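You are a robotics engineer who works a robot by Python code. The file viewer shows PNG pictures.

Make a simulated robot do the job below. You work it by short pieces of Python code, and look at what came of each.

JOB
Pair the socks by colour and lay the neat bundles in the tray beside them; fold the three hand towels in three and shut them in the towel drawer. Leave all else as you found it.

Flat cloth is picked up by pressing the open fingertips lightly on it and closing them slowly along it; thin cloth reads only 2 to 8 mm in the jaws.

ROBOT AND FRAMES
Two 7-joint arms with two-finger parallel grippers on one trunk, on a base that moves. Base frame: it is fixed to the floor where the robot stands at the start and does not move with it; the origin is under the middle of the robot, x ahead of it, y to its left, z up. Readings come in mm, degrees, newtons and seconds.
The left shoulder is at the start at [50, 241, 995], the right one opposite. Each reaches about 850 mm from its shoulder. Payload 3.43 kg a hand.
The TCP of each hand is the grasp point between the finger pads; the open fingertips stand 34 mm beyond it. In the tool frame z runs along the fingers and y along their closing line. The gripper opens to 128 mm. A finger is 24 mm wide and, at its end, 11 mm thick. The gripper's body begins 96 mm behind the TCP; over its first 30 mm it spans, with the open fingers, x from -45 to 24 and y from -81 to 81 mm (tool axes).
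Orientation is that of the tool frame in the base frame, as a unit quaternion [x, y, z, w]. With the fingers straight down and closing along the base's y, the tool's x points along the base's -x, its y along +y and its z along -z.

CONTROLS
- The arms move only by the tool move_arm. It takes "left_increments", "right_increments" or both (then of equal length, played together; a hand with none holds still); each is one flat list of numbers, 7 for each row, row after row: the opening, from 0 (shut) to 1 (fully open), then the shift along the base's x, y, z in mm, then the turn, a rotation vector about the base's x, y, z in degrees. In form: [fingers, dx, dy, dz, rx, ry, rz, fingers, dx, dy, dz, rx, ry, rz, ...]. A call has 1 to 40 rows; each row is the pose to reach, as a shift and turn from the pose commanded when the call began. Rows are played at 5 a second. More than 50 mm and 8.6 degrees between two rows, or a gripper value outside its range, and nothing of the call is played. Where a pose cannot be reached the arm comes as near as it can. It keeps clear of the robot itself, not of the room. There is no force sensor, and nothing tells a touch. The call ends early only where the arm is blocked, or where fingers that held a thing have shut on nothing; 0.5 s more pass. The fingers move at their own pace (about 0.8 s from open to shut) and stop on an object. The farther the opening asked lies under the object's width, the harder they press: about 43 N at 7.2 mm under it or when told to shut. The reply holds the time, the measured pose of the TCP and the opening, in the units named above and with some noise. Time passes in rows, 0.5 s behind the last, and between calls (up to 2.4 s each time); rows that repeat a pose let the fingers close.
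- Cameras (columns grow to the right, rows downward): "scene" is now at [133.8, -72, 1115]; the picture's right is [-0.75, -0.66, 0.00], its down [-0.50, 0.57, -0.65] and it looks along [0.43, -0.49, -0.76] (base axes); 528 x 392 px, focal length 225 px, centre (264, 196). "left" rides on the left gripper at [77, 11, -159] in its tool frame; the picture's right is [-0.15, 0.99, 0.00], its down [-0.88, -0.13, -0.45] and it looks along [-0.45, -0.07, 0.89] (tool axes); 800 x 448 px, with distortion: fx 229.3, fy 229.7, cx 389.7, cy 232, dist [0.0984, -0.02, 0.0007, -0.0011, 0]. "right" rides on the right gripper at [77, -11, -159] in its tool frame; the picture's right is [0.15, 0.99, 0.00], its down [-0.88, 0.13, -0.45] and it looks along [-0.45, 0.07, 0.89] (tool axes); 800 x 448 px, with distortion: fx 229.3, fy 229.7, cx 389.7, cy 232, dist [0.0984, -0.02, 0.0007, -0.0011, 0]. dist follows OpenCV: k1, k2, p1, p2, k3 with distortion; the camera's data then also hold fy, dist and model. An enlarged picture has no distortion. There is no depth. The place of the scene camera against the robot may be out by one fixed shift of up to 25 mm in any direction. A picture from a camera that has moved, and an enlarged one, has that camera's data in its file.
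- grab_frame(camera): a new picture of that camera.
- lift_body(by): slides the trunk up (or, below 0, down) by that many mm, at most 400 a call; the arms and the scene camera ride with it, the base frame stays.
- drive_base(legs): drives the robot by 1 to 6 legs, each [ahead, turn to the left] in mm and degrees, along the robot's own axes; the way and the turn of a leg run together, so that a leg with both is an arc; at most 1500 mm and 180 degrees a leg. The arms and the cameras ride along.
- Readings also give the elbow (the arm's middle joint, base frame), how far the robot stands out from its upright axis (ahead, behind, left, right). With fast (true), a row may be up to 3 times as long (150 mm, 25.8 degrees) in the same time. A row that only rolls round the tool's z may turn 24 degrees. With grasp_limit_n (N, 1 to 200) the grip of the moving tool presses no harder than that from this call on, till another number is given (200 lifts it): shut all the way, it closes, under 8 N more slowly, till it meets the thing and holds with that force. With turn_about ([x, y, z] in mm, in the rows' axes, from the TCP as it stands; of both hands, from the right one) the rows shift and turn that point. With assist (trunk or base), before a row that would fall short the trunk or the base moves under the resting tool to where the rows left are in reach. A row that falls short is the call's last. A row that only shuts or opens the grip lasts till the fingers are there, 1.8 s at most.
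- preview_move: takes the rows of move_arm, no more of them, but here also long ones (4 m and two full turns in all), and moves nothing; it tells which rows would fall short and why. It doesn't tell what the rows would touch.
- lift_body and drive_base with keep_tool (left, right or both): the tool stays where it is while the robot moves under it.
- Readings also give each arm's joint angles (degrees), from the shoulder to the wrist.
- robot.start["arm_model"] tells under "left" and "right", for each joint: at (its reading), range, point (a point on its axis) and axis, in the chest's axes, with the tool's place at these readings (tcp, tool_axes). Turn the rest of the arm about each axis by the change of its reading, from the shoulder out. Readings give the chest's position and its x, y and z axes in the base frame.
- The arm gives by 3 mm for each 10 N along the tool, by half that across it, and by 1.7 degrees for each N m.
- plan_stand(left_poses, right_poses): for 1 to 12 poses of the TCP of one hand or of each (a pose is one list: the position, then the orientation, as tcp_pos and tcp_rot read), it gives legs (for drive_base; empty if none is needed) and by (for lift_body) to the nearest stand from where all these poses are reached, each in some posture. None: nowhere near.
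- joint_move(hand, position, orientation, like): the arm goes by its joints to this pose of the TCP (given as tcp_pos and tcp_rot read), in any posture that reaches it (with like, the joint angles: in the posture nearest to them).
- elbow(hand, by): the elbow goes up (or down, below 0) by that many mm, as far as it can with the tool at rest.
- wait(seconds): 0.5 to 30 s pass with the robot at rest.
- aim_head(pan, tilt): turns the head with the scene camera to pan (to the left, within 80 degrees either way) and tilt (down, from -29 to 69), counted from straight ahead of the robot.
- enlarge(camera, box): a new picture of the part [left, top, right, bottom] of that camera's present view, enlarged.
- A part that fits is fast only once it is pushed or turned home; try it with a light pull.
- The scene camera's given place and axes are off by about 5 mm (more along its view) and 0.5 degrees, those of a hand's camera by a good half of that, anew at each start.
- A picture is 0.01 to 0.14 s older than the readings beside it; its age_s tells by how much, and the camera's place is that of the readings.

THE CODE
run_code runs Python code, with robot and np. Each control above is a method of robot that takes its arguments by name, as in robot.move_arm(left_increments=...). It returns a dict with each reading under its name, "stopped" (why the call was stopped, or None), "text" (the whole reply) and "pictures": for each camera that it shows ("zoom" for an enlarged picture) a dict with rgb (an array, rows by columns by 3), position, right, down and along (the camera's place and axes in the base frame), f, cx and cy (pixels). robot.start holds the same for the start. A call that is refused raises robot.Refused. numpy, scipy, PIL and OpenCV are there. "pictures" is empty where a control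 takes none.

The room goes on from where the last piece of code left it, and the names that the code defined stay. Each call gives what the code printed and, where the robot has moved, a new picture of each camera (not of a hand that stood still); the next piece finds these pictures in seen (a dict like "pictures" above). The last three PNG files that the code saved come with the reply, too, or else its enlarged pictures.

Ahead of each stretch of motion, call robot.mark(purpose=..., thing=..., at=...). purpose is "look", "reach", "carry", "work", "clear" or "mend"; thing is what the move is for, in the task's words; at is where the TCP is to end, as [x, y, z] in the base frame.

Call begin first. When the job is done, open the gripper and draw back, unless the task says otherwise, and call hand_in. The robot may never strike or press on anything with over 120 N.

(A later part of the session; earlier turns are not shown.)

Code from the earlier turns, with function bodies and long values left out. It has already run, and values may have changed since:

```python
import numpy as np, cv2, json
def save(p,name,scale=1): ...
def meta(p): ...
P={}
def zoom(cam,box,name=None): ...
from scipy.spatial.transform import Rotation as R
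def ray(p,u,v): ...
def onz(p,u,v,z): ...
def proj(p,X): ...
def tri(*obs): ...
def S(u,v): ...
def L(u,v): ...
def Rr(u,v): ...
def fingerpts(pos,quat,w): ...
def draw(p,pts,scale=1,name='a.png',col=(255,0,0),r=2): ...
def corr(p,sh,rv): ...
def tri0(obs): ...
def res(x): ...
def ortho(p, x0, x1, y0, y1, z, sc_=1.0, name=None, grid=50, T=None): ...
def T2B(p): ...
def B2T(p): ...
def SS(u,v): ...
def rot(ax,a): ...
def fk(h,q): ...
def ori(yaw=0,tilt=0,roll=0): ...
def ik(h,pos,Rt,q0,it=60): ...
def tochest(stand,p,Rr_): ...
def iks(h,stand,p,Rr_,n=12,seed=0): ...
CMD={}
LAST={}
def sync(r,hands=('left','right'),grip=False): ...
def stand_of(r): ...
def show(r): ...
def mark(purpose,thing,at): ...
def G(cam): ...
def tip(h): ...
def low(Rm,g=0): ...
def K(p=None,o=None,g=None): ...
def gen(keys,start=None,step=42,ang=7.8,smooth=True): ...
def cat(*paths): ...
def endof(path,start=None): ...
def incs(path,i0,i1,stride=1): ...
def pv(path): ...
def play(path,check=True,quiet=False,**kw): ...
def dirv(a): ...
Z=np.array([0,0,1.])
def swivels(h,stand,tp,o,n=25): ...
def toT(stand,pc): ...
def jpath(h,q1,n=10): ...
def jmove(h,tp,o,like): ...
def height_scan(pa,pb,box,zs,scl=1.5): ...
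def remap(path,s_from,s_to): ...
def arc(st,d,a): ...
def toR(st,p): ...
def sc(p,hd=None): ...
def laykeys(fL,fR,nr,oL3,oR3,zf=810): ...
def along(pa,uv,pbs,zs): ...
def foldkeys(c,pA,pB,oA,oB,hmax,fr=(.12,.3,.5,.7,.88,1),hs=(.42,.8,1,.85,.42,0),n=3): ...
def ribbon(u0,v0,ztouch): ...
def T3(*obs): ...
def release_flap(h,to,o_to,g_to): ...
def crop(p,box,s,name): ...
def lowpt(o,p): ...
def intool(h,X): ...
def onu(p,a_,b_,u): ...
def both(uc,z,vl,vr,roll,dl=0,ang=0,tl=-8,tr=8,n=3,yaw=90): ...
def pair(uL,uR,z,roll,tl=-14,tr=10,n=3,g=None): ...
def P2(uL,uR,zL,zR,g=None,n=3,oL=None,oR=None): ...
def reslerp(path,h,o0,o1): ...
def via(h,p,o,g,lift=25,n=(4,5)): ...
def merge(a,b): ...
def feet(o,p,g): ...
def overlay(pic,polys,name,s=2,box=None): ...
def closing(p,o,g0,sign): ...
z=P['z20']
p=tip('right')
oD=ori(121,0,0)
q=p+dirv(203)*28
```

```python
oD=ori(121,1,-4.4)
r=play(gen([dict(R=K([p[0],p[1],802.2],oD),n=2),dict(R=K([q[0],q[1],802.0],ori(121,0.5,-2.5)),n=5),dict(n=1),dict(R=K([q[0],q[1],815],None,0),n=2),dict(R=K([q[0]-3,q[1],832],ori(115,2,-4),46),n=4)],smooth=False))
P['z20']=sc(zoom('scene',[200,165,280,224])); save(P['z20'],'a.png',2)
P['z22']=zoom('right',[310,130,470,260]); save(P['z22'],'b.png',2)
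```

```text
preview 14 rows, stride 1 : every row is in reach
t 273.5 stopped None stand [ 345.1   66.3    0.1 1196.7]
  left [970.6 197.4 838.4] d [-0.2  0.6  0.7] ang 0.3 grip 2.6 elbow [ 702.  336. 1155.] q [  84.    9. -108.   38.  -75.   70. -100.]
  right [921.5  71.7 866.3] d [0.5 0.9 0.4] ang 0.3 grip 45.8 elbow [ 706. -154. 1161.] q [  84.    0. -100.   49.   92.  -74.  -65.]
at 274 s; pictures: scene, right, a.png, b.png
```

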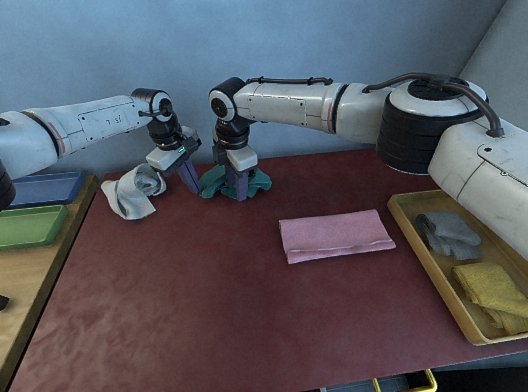

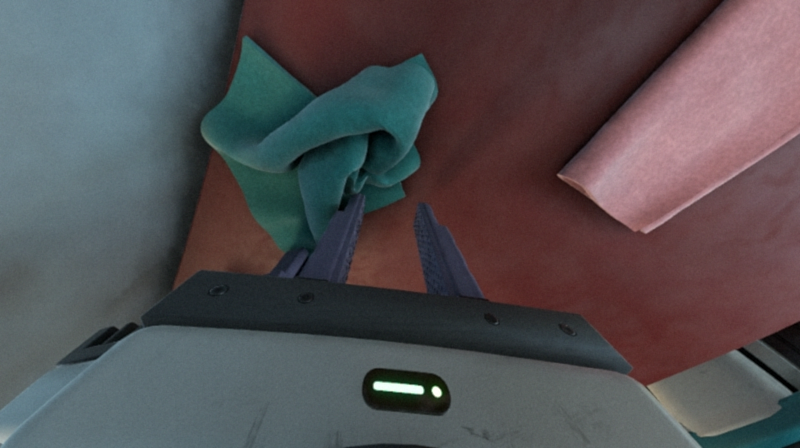

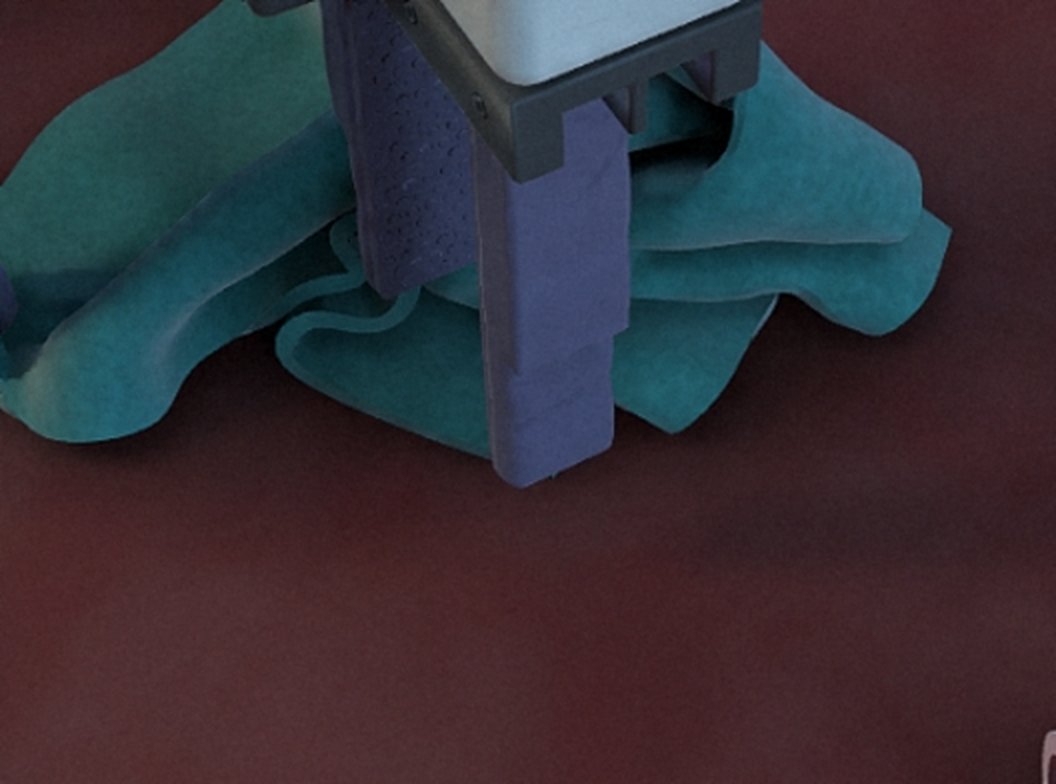

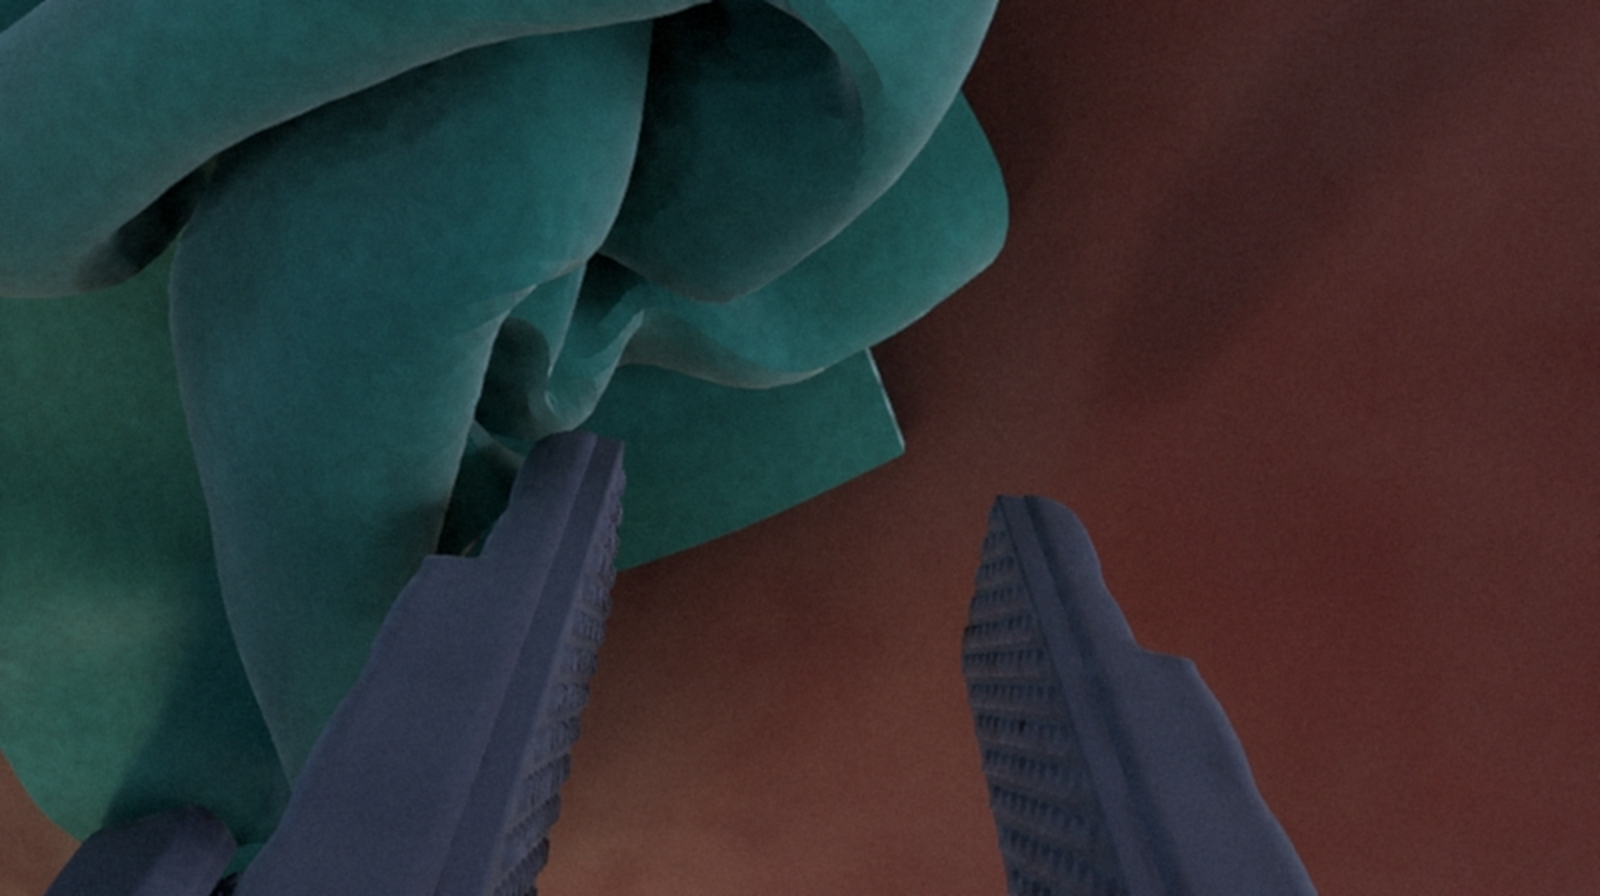

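```python
z=P['z22']; zs=P['z20']
for nm,px,zz in [('tip',(904,452),803.5),('edgeB',(868,348),804),('edgeA',(620,571),803.5),('flap2 rim',(760,388),812),('flap2 rim2',(625,365),815),('loop',(570,430),825)]:
    print(nm,B2T(onz(z,px[0]/2,px[1]/2,zz)))
for nm,px,zz in [('tip',(553,474),803.5),('edgeA bend',(280,350),808),('zig',(385,325),812),('edgeA',(490,452),803.5)]:
    print(nm,B2T(onz(zs,px[0]/2,px[1]/2,zz)))
c2=B2T(onz(z,452,226,803.5))
oRp=ori(124,1,-3.2); gR=c2+dirv(34)*13+dirv(124)*1; gR[2]=802.2
F=feet(oRp,gR,42); print(F.round(1))
overlay(z,F,'a.png'); overlay(zs,F,'b.png')
```

```text
tip [914.2  63.1 803.5]
edgeB [927.   53.4 804. ]
edgeA [938.6 102.8 803.5]
flap2 rim [937.1  64.1 812. ]
flap2 rim2 [954.1  70.8 815. ]
loop [955.8  78.8 825. ]
tip [913.6  63.6 803.5]
edgeA bend [953.6 121.3 808. ]
zig [954.2  97.5 812. ]
edgeA [921.6  76.8 803.5]
[[[913.7  49.6 800.8]
  [900.3  69.4 801.2]
  [891.2  63.3 800.6]
  [904.6  43.4 800.2]]

 [[948.5  73.  803.2]
  [935.1  92.9 803.6]
  [944.2  99.  804.2]
  [957.6  79.1 803.8]]]
at 274 s; pictures: a.png, b.png
```

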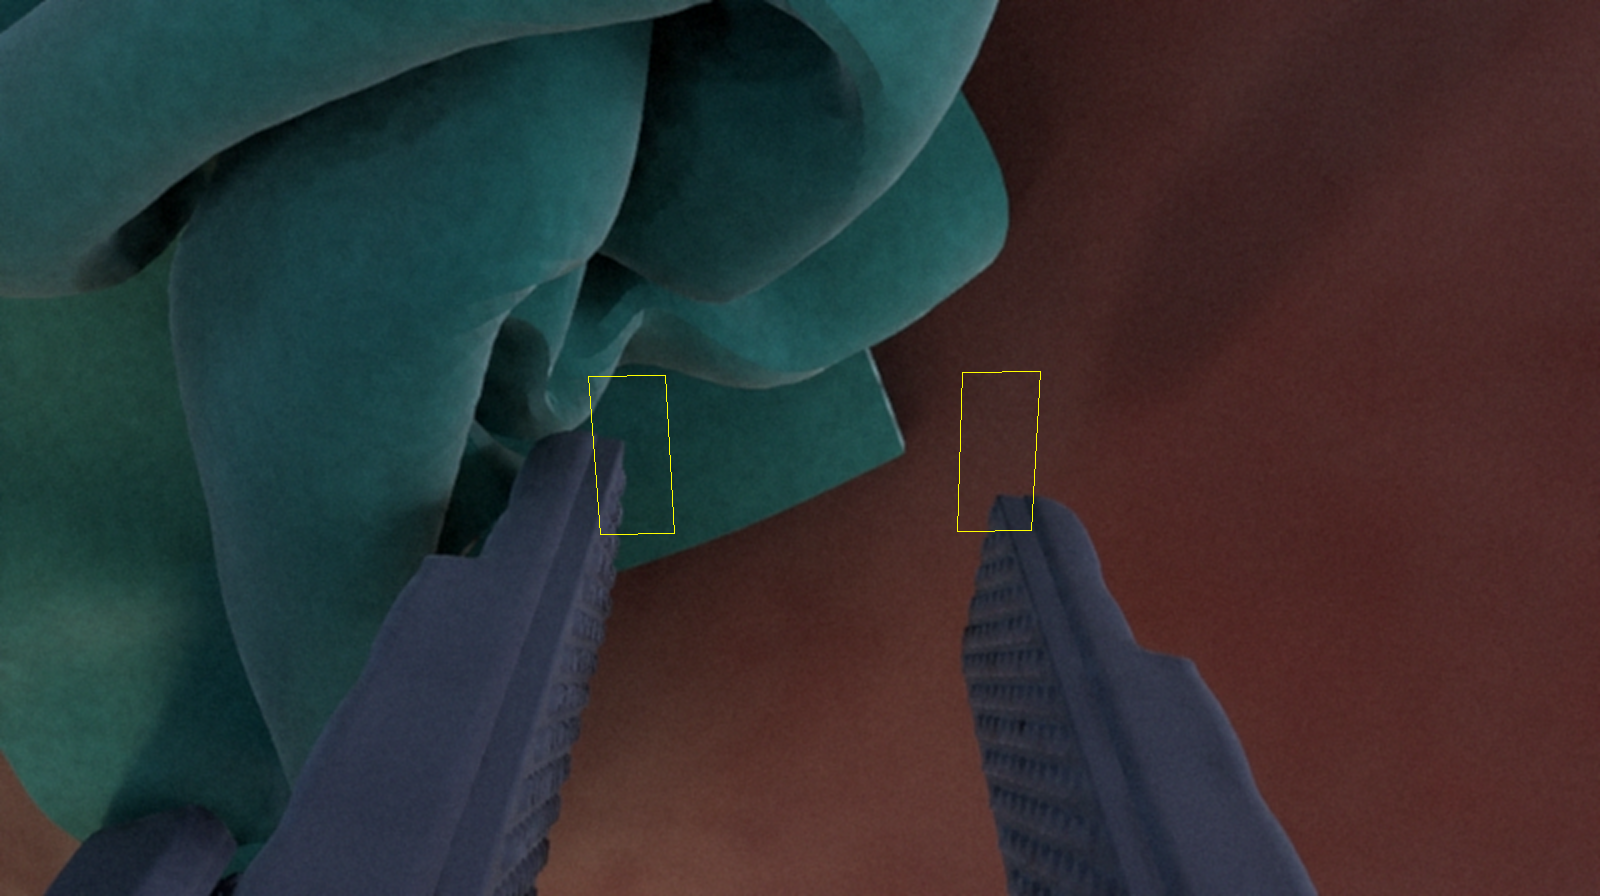

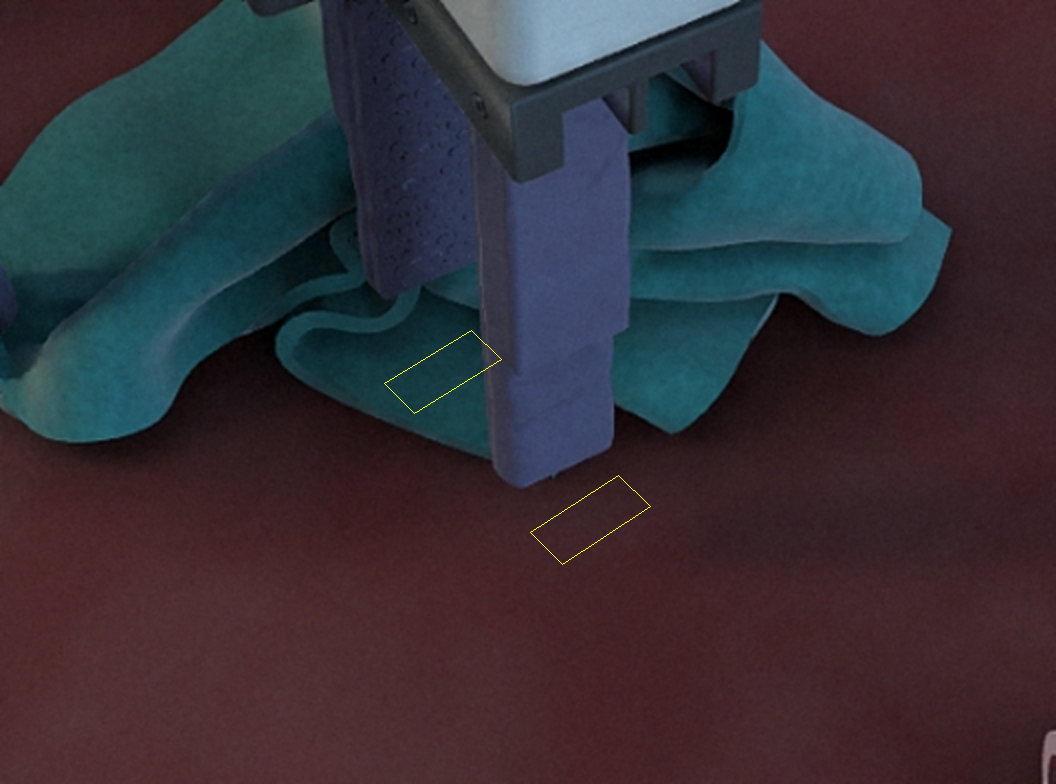

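```python
gR=c2+dirv(34)*13+dirv(124)*2.5; gR[2]=800.7
oRp=ori(124,0.5,-4); d=dirv(34)
mark('reach','teal towel',gR+Z*34)
down=gen([dict(R=K(gR+Z*12,oRp,42),n=2),dict(R=K(gR),n=3),dict(n=1)])
shut=gen([dict(R=K(gR+d*7.5+Z*.1,ori(124,.5,-6),27),n=4),dict(R=K(gR+d*14.5+Z*.3,ori(124,.5,-7.5),13),n=4),dict(R=K(gR+d*19+Z*1.2,None,0),n=2),dict(n=1)],start=endof(down),smooth=False)
r=play(cat(down,shut))
save(zoom('right',[310,130,470,260]),'b.png',2); save(zoom('scene',[200,165,280,224]),'a.png',2)
```

```text
preview 17 rows, stride 1 : every row is in reach
t 277.2 stopped None stand [ 345.1   66.3    0.1 1195.7]
  left [970.5 197.3 838.5] d [-0.2  0.5  0.8] ang 0.3 grip 2.6 elbow [ 702.  337. 1155.] q [  84.    9. -108.   38.  -75.   70.  -99.]
  right [935.7  80.8 836.5] d [-0.1  0.4  0.9] ang 0.3 grip 3.2 elbow [ 702. -140. 1145.] q [  81.   -2. -103.   45.   91.  -68.  -76.]
at 277 s; pictures: scene, right, b.png, a.png
```

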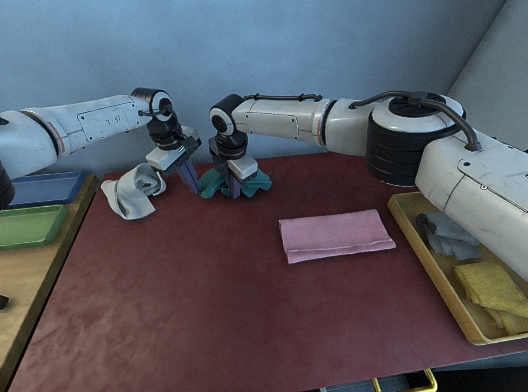

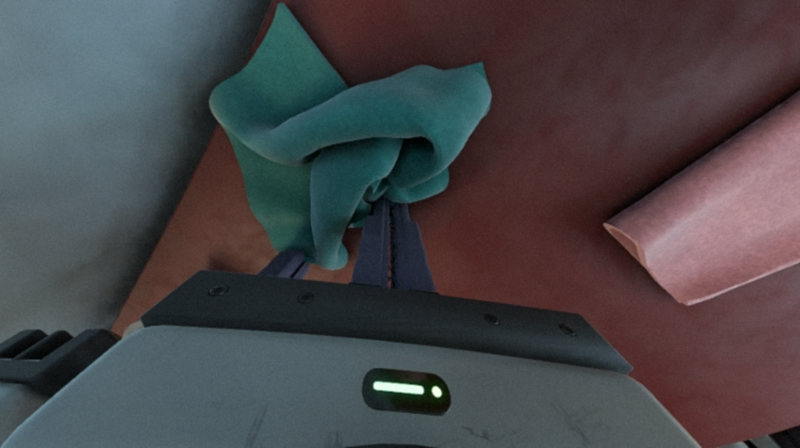

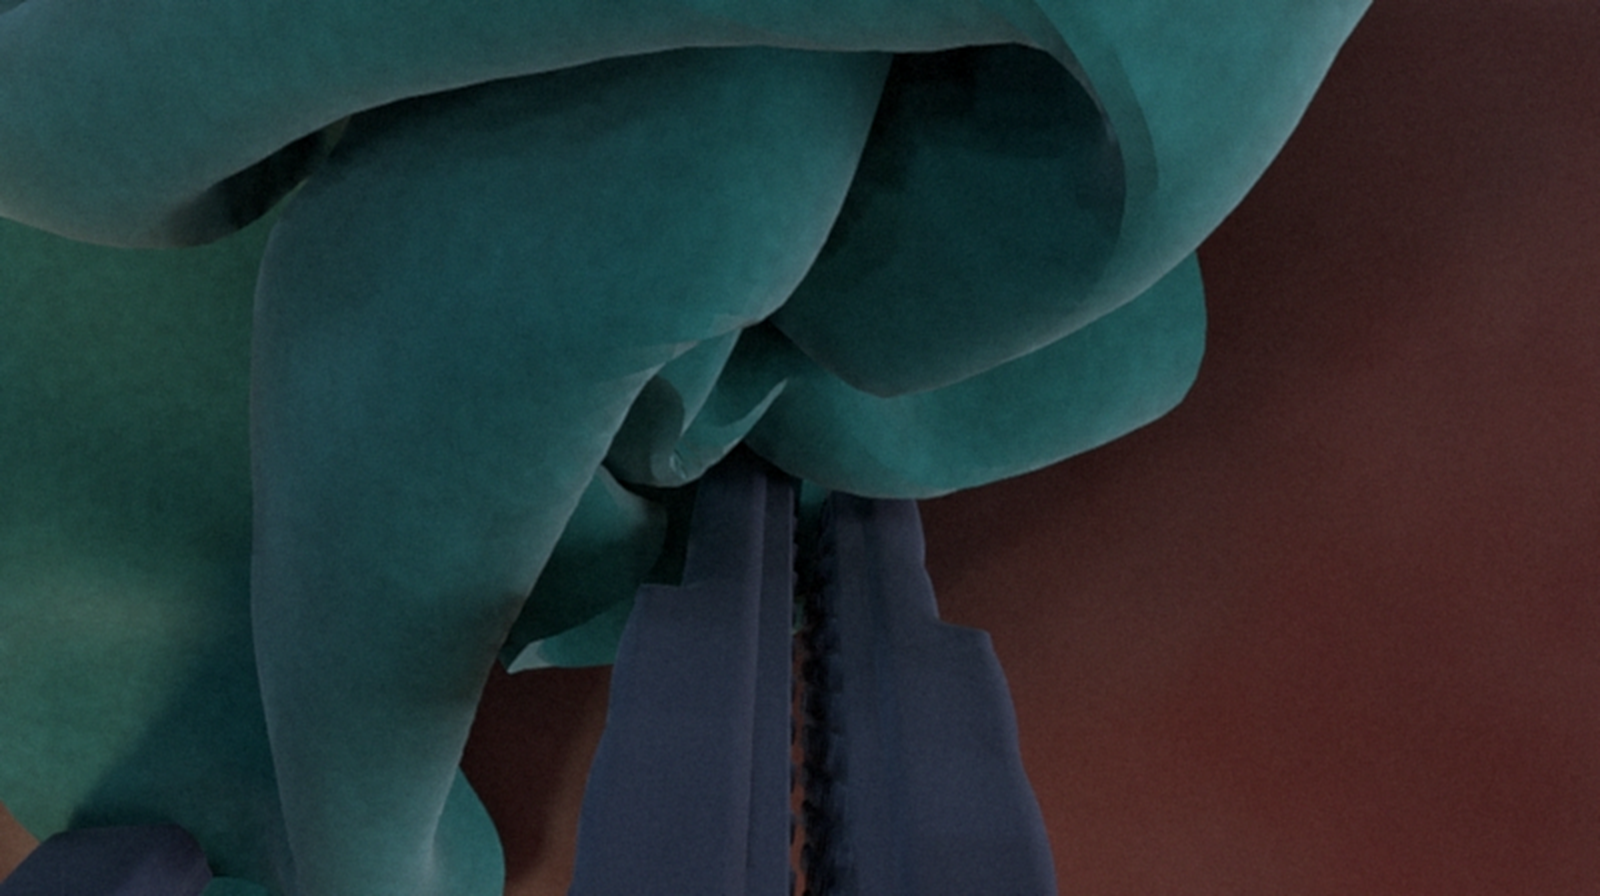

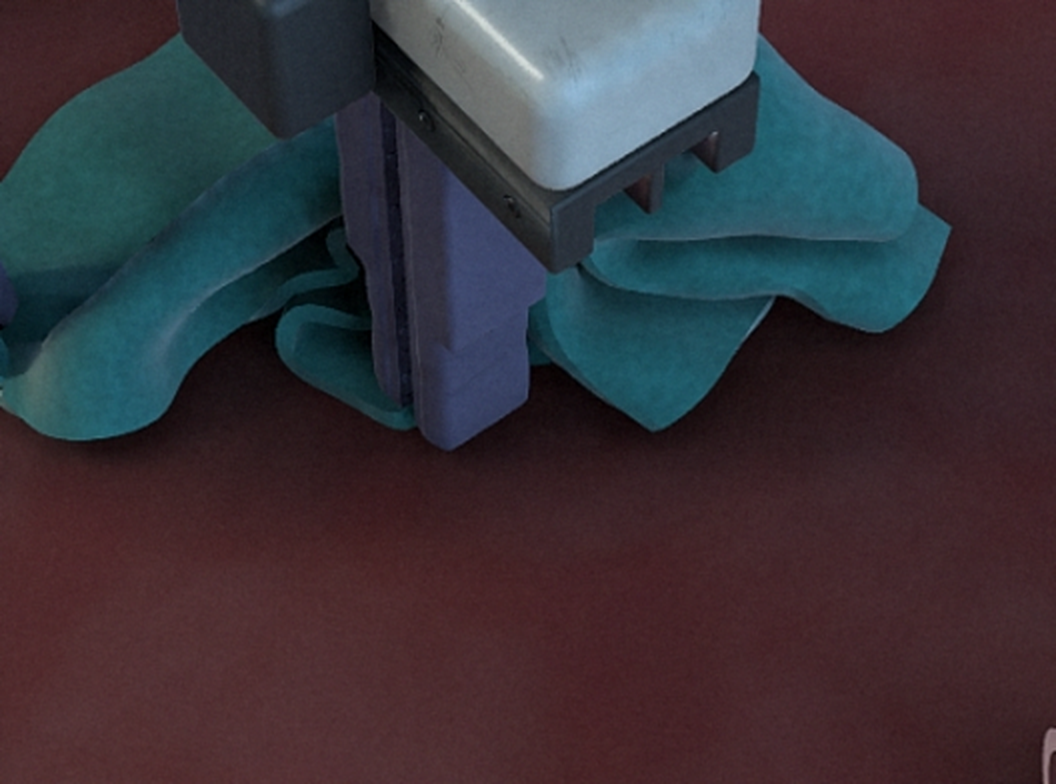

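```python
def ov(yaw,lean,roll): return R.from_euler('x',lean,degrees=True)*R.from_euler('y',roll,degrees=True)*ori(yaw,0,0)
path=gen([dict(L=K([962,200,850],ov(58,-3,-10)),R=K([930,80,850],ov(125,0,-12)),n=3),
          dict(L=K([935,222,990],ov(70,-6,-30)),R=K([922,62,990],ov(128,5,-30)),n=5),
          dict(L=K([890,240,1170],ov(84,-8,-50)),R=K([890,40,1170],ov(130,8,-50)),n=7)])
mark('work','teal towel',[864,240,1192])
r=play(path); P['s14']=sc(seen['scene']) if False else sc(G('scene')); save(P['s14'],'a.png',2)
```

```text
preview 15 rows, stride 1 : every row is in reach
t 280.8 stopped None stand [ 345.2   66.3    0.1 1196.4]
  left [ 864.1  243.8 1191.6] d [ 0.1  0.8 -0. ] ang 0.4 grip 2.4 elbow [ 557.  537. 1331.] q [ 131.   51. -106.  123. -106.   69.  -15.]
  right [ 863.8   37.8 1192.1] d [-0.1  0.8  0.5] ang 0.1 grip 3.2 elbow [ 643. -282. 1353.] q [123.  24. -96. 112.  70. -79. -33.]
at 281 s; pictures: scene, right, left, a.png
```

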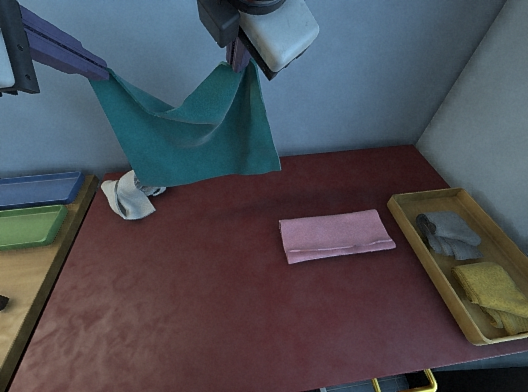

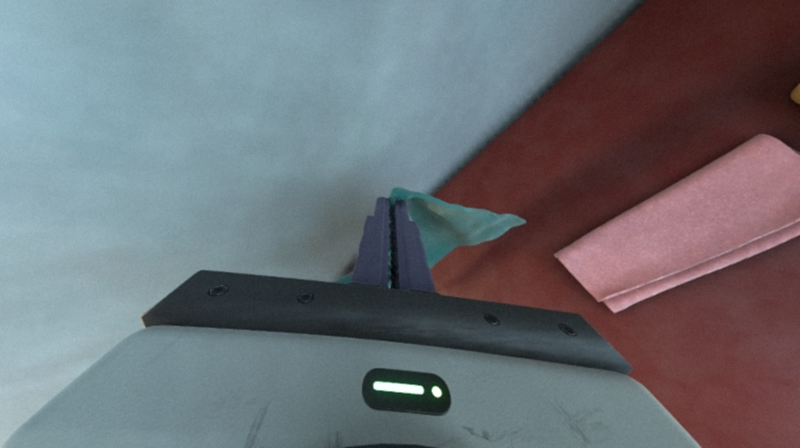

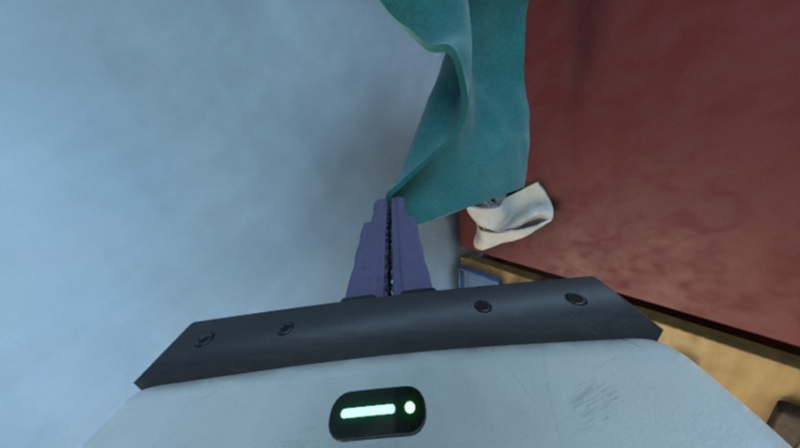

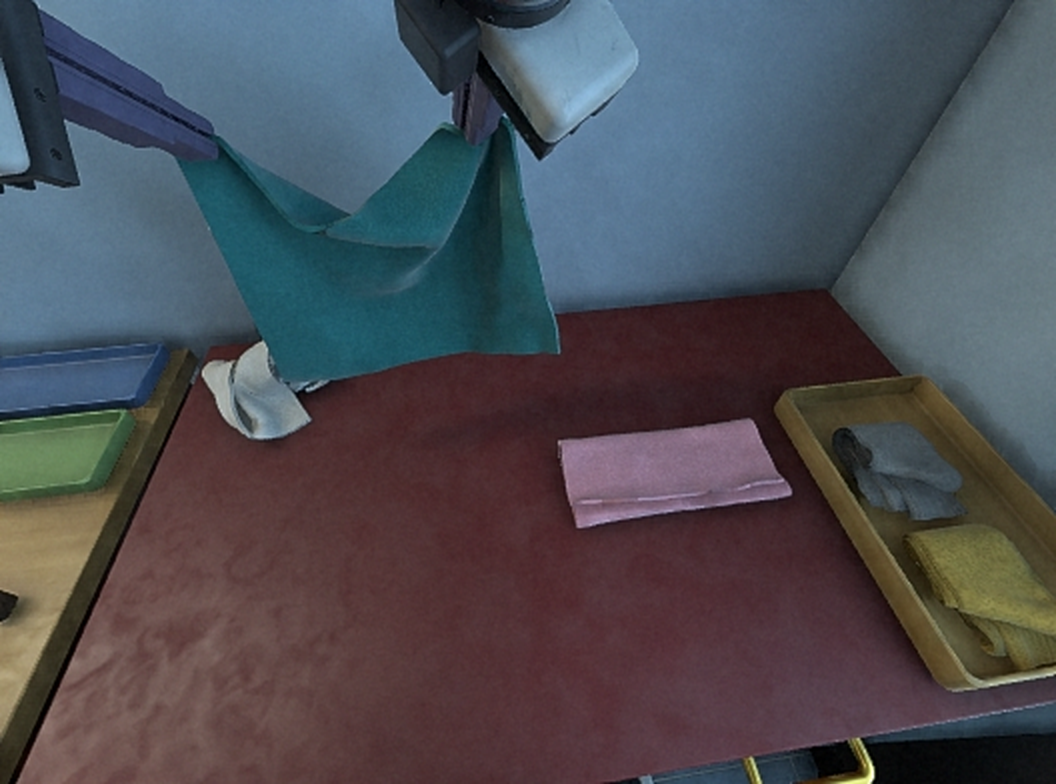

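```python
s=P['s14']; rr=G('right'); ll=G('left'); P['r15']=rr; P['l13']=ll
print('bottom right',T3((s,280,176),(rr,526,221)))
for nm,px in [('BL',(285,380)),('BR',(559,352)),('L',(217,137)),('a',(290,187)),('sag',(350,213)),('b',(447,123)),('R',(470,140)),('R2',(505,118))]:
    print(nm,[onu(s,px[0]/2,px[1]/2,u).round() for u in (880,900,920)])
z=sc(zoom('scene',[70,40,300,210])); save(z,'a.png',2)
save(zoom('left',[330,0,590,260]),'b.png',2)
```

```text
bottom right (array([868.8, -33.2, 933.8]), [0.5, 0.5])
BL [array([880., 283., 921.]), array([900., 296., 901.]), array([920., 308., 880.])]
BR [array([880., -34., 923.]), array([900., -39., 902.]), array([920., -43., 882.])]
L [array([ 880.,  226., 1176.]), array([ 900.,  235., 1169.]), array([ 920.,  245., 1162.])]
a [array([ 880.,  191., 1137.]), array([ 900.,  198., 1128.]), array([ 920.,  206., 1119.])]
sag [array([ 880.,  152., 1113.]), array([ 900.,  158., 1102.]), array([ 920.,  163., 1092.])]
b [array([ 880.,   62., 1176.]), array([ 900.,   63., 1169.]), array([ 920.,   63., 1163.])]
R [array([ 880.,   46., 1164.]), array([ 900.,   46., 1156.]), array([ 920.,   46., 1149.])]
R2 [array([ 880.,   18., 1177.]), array([ 900.,   17., 1171.]), array([ 920.,   15., 1164.])]
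at 284 s; pictures: a.png, b.png
```

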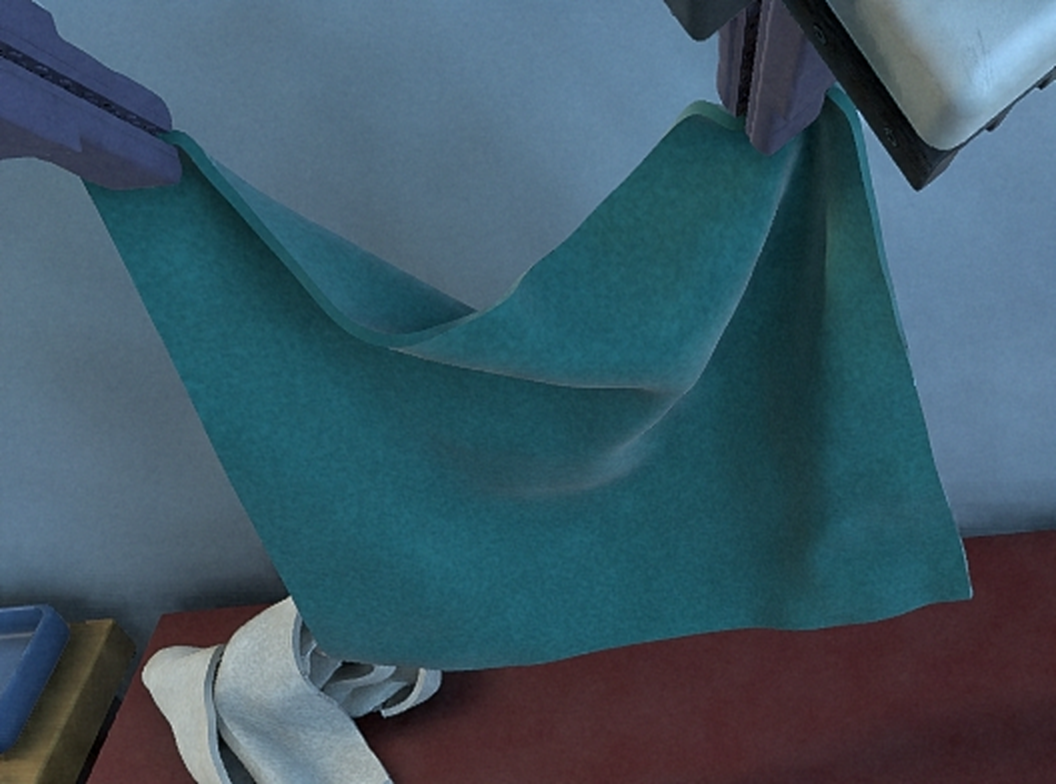

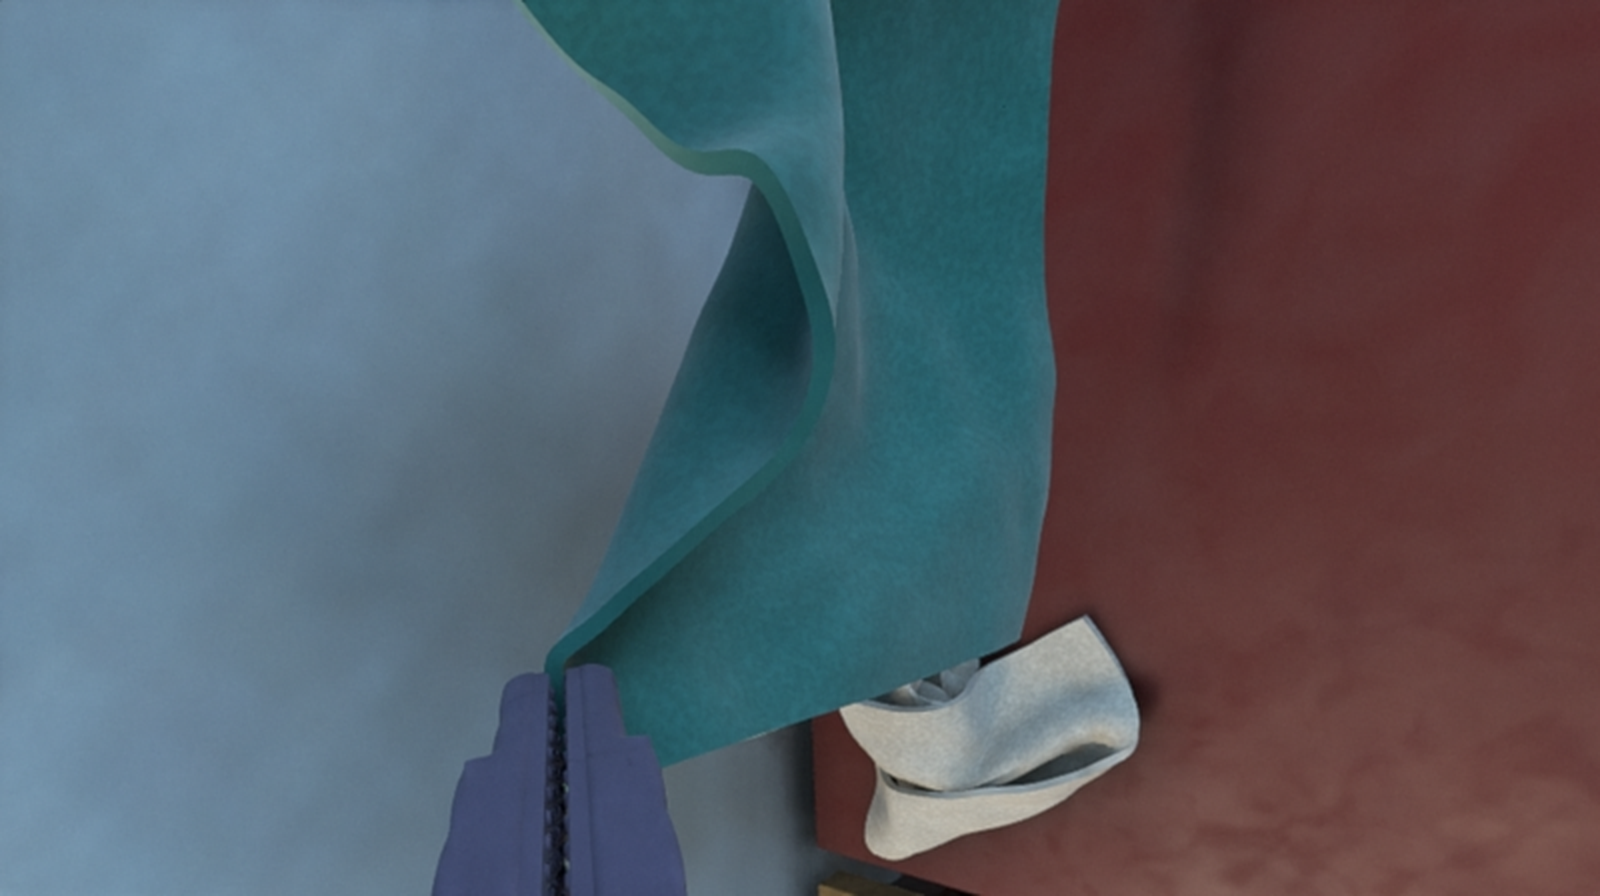

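```python
P['w1']=zoom('left',[445,170,575,260]); save(P['w1'],'a.png',2)
P['w2']=sc(zoom('scene',[95,160,185,228])); save(P['w2'],'b.png',2)
crop(P['l12'],[400,200,600,320],6,'c.png')
print([ (k,B2T(P[k]['position']).round()) for k in P if isinstance(P[k],dict)])
```

```text
[('s0', array([ 149.,  -30., 1115.])), ('l0', array([ 358.,   55., 1174.])), ('r0', array([ 370., -340., 1011.])), ('s1', array([ 167.,   51., 1128.])), ('z1', array([ 167.,   51., 1128.])), ('z2', array([ 167.,   51., 1128.])), ('z3', array([ 167.,   51., 1128.])), ('s2', array([ 111.,  124., 1145.])), ('z4', array([ 111.,  124., 1145.])), ('z5', array([ 111.,  124., 1145.])), ('z6', array([ 111.,  124., 1145.])), ('s3', array([ 172.,   24., 1128.])), ('l1', array([ 358.,   55., 1174.])), ('r1', array([ 370., -340., 1011.])), ('z7', array([ 172.,   24., 1128.])), ('z8', array([ 172.,   24., 1128.])), ('z9', array([ 358.,   55., 1174.])), ('t1', array([ 170.,   17., 1117.])), ('t3', array([ 170.,   17., 1117.])), ('s4', array([ 130.,   27., 1076.])), ('s5', array([ 407.,   86., 1314.])), ('l2', array([ 604.,  129., 1374.])), ('r2', array([ 615., -267., 1211.])), ('s5z', array([ 407.,   86., 1314.])), ('l2z', array([ 604.,  129., 1374.])), ('r2z', array([ 615., -267., 1211.])), ('l3', array([ 492.,  333., 1028.])), ('r3', array([ 802.,  112., 1077.])), ('l4', array([494., 331., 996.])), ('r4', array([826., 162., 968.])), ('l5', array([ 524.,   38., 1169.])), ('r5', array([ 845.,    2., 1144.])), ('s6', array([ 405.,   80., 1303.])), ('l6', array([ 519.,  -81., 1168.])), ('r6', array([ 789., -258., 1144.])), ('s7', array([ 444.,   57., 1300.])), ('s8', array([ 444.,   57., 1300.])), ('s9', array([ 444.,   57., 1300.])), ('r7', array([ 898., -152.,  997.])), ('l7', array([ 476.,   -8., 1000.])), ('r8',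 array([ 849., -157., 1052.])), ('s10', array([ 444.,   57., 1300.])), ('l8', array([ 523.,  -56., 1127.])), ('r9', array([ 713., -150., 1106.])), ('s11', array([ 444.,   57., 1299.])), ('l9', array([ 515., -134., 1036.])), ('r10', array([ 744., -282., 1012.])), ('l10', array([ 535.,  138., 1138.])), ('r11', array([ 712.,    1., 1090.])), ('s12', array([ 444.,   57., 1300.])), ('s13', array([ 444.,   57., 1299.])), ('r12', array([ 706., -417., 1076.])), ('r13', array([ 622., -412., 1083.])), ('tw', array([ 443.,   57., 1300.])), ('tt', array([ 443.,   57., 1300.])), ('tp', array([ 443.,   57., 1300.])), ('l11', array([ 693.,  270., 1128.])), ('tt2', array([ 501.,   20., 1302.])), ('tl2', array([ 729.,    9., 1108.])), ('l12', array([ 896.,  179., 1063.])), ('r14', array([ 980.,  -10., 1046.])), ('l12z', array([ 896.,  179., 1063.])), ('r14z', array([ 980.,  -10., 1046.])), ('z20', array([ 507.,   48., 1304.])), ('z21', array([ 912.,  154., 1000.])), ('z22', array([ 956.,   -3., 1023.])), ('s14', array([ 507.,   48., 1304.])), ('r15', array([ 779.,  -35., 1330.])), ('l13', array([ 730.,  180., 1289.])), ('w1', array([ 730.,  180., 1289.])), ('w2', array([ 507.,   48., 1304.]))]
at 285 s; pictures: a.png, b.png, c.png
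```

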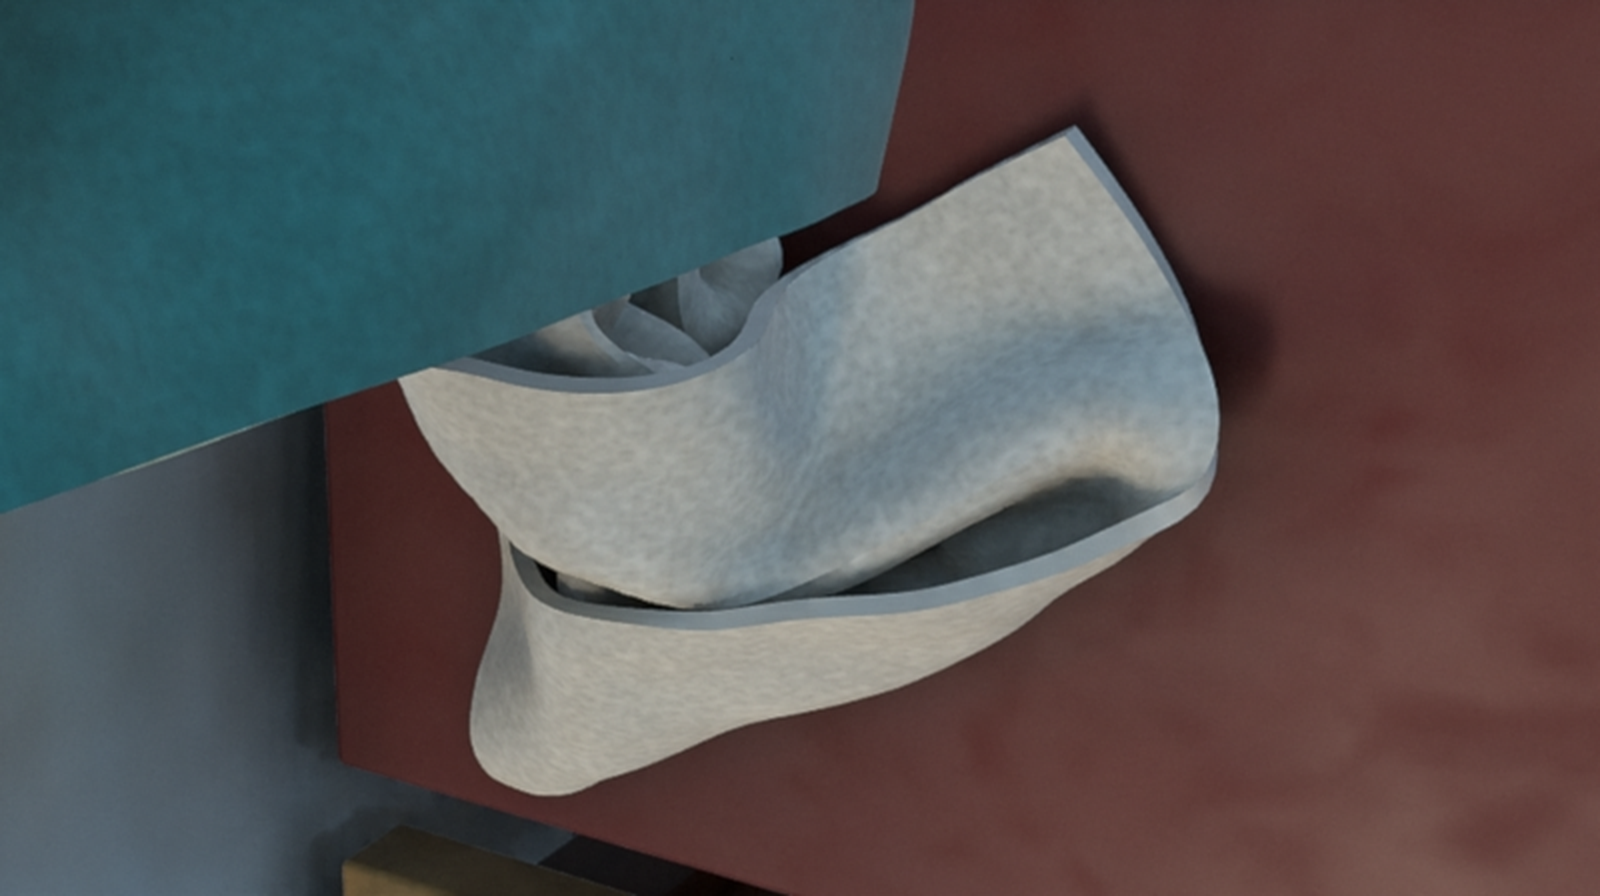

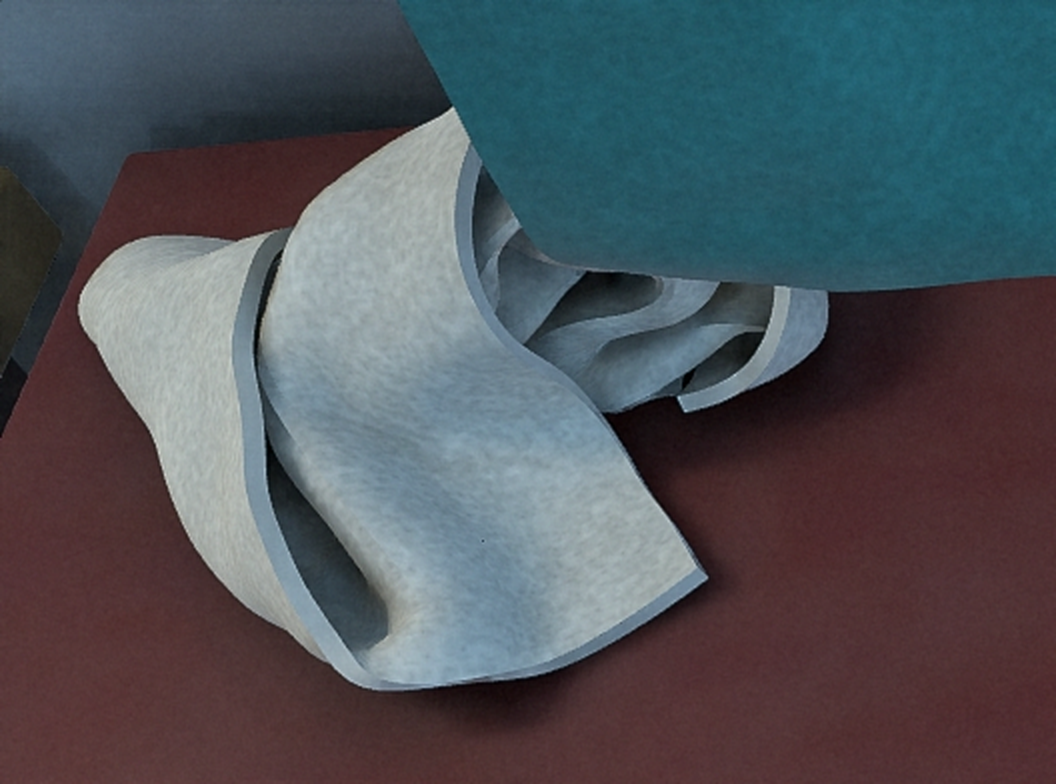

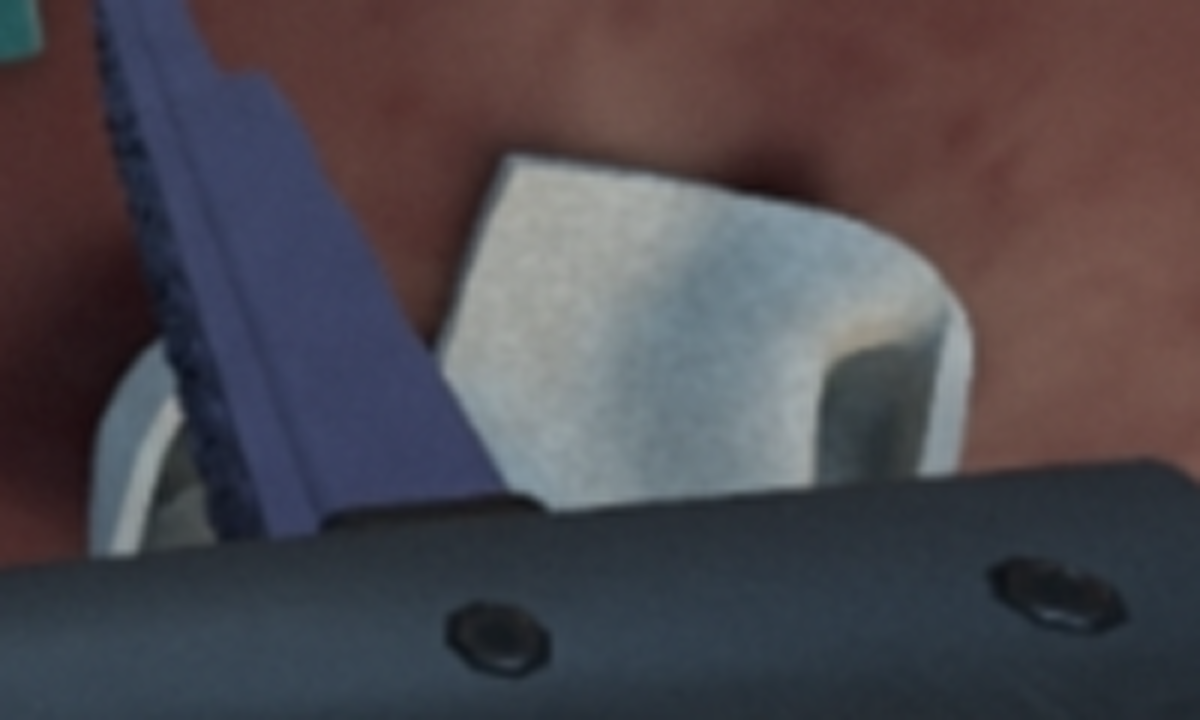

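```python
def po(phi,yaw,lean,roll): return R.from_euler('z',phi,degrees=True)*ov(yaw,lean,roll)
def hold2(c,phi,w,z,roll,dz=0,yl=84,yr=112,ll=-6,lr=8,n=3,df=0):
    "both hands on a line of half-length w/2 about c, the pair turned by phi; df: left hand that much farther along the pair's front"
    f=dirv(phi); l=dirv(phi+90); c=np.array([c[0],c[1],z])
    return dict(L=K(c+l*w/2+Z*dz/2+f*df/2,po(phi,yl,ll,roll)),R=K(c-l*w/2-Z*dz/2-f*df/2,po(phi,yr,lr,roll)),n=n)
st0=stand_of(LAST); st1=arc(st0,-105,0)
cur={h:[(tip(h),CMD[h][1],CMD[h][2])] for h in CMD}; after=remap(cur,st0,st1); start={h:after[h][0] for h in after}
turnk=[hold2((755,195),30,235,1135,-45,dz=-5,yr=124,ll=-5,lr=4,n=4),hold2((720,255),60,258,1105,-40,dz=-10,yr=118,ll=-2,lr=-3,n=4),hold2((687,300),90,268,1080,-38,dz=-14,yr=112,ll=2,lr=-10,n=4)]
kw=dict(yr=112,ll=2,lr=-10)
layk=[hold2((687,297),90,268,1042,-38,dz=-14,n=2,**kw),hold2((687,258),90,268,1015,-38,dz=-14,df=3,**kw),hold2((687,200),90,268,975,-36,dz=-12,df=7,**kw),hold2((687,135),90,268,920,-32,dz=-9,df=11,**kw),hold2((687,75),90,268,865,-28,dz=-5,df=14,**kw),hold2((687,38),90,268,828,-25,dz=-2,df=16,**kw),hold2((687,27),90,268,815,-25,dz=0,df=16,n=2,**kw)]
p1=gen(turnk,start=start); p2=gen(layk,start=endof(p1))
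print(pv(remap(p1,st1,st0))); print(pv(remap(cat(p1,p2),st1,st0)))
```

```text
preview 12 rows, stride 1 : every row is in reach
True
preview 31 rows, stride 1 : every row is in reach
True
at 285 s; pictures: scene
```

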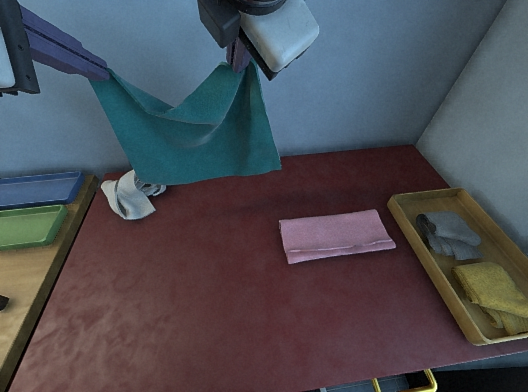

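```python
mark('carry','teal towel',[687,280,1107])
r=robot.drive_base(legs=[[-105,0]]); sync(r); show(r)
turnk=[hold2((755,195),30,232,1135,-45,dz=-5,yr=124,ll=-5,lr=4,n=4),hold2((720,255),60,254,1105,-40,dz=-10,yr=118,ll=-2,lr=-3,n=4),hold2((687,300),90,264,1080,-38,dz=-14,yr=112,ll=2,lr=-10,n=5)]
r=play(gen(turnk)); P['s15']=sc(G('scene')); save(P['s15'],'a.png',2)
```

```text
t 285.7 stopped None stand [ 242.8   63.9    0.3 1196.4]
  left [ 752.3  243.1 1193.4] d [0. 0. 0.] ang 0.0 grip 2.4 elbow [ 448.  536. 1331.] q [ 131.   51. -106.  123. -106.   69.  -15.]
  right [ 752.4   37.  1193.8] d [0. 0. 0.] ang 0.0 grip 3.2 elbow [ 536. -282. 1353.] q [123.  24. -96. 112.  70. -79. -33.]
preview 13 rows, stride 1 : every row is in reach
t 289.3 stopped None stand [ 242.9   63.8    0.3 1196.3]
  left [ 559.9  279.  1097.8] d [ 3.9 -0.  -2. ] ang 0.4 grip 2.4 elbow [ 499.  403. 1402.] q [ 136.   21. -119.  120.  -59.  102.   73.]
  right [ 817.2  279.  1111.3] d [ 2.8 -0.1 -2.1] ang 0.3 grip 3.2 elbow [ 584.  -83. 1239.] q [  98.  -13.  -80.   37.  105.  -66. -156.]
at 289 s; pictures: scene, right, left, a.png
```

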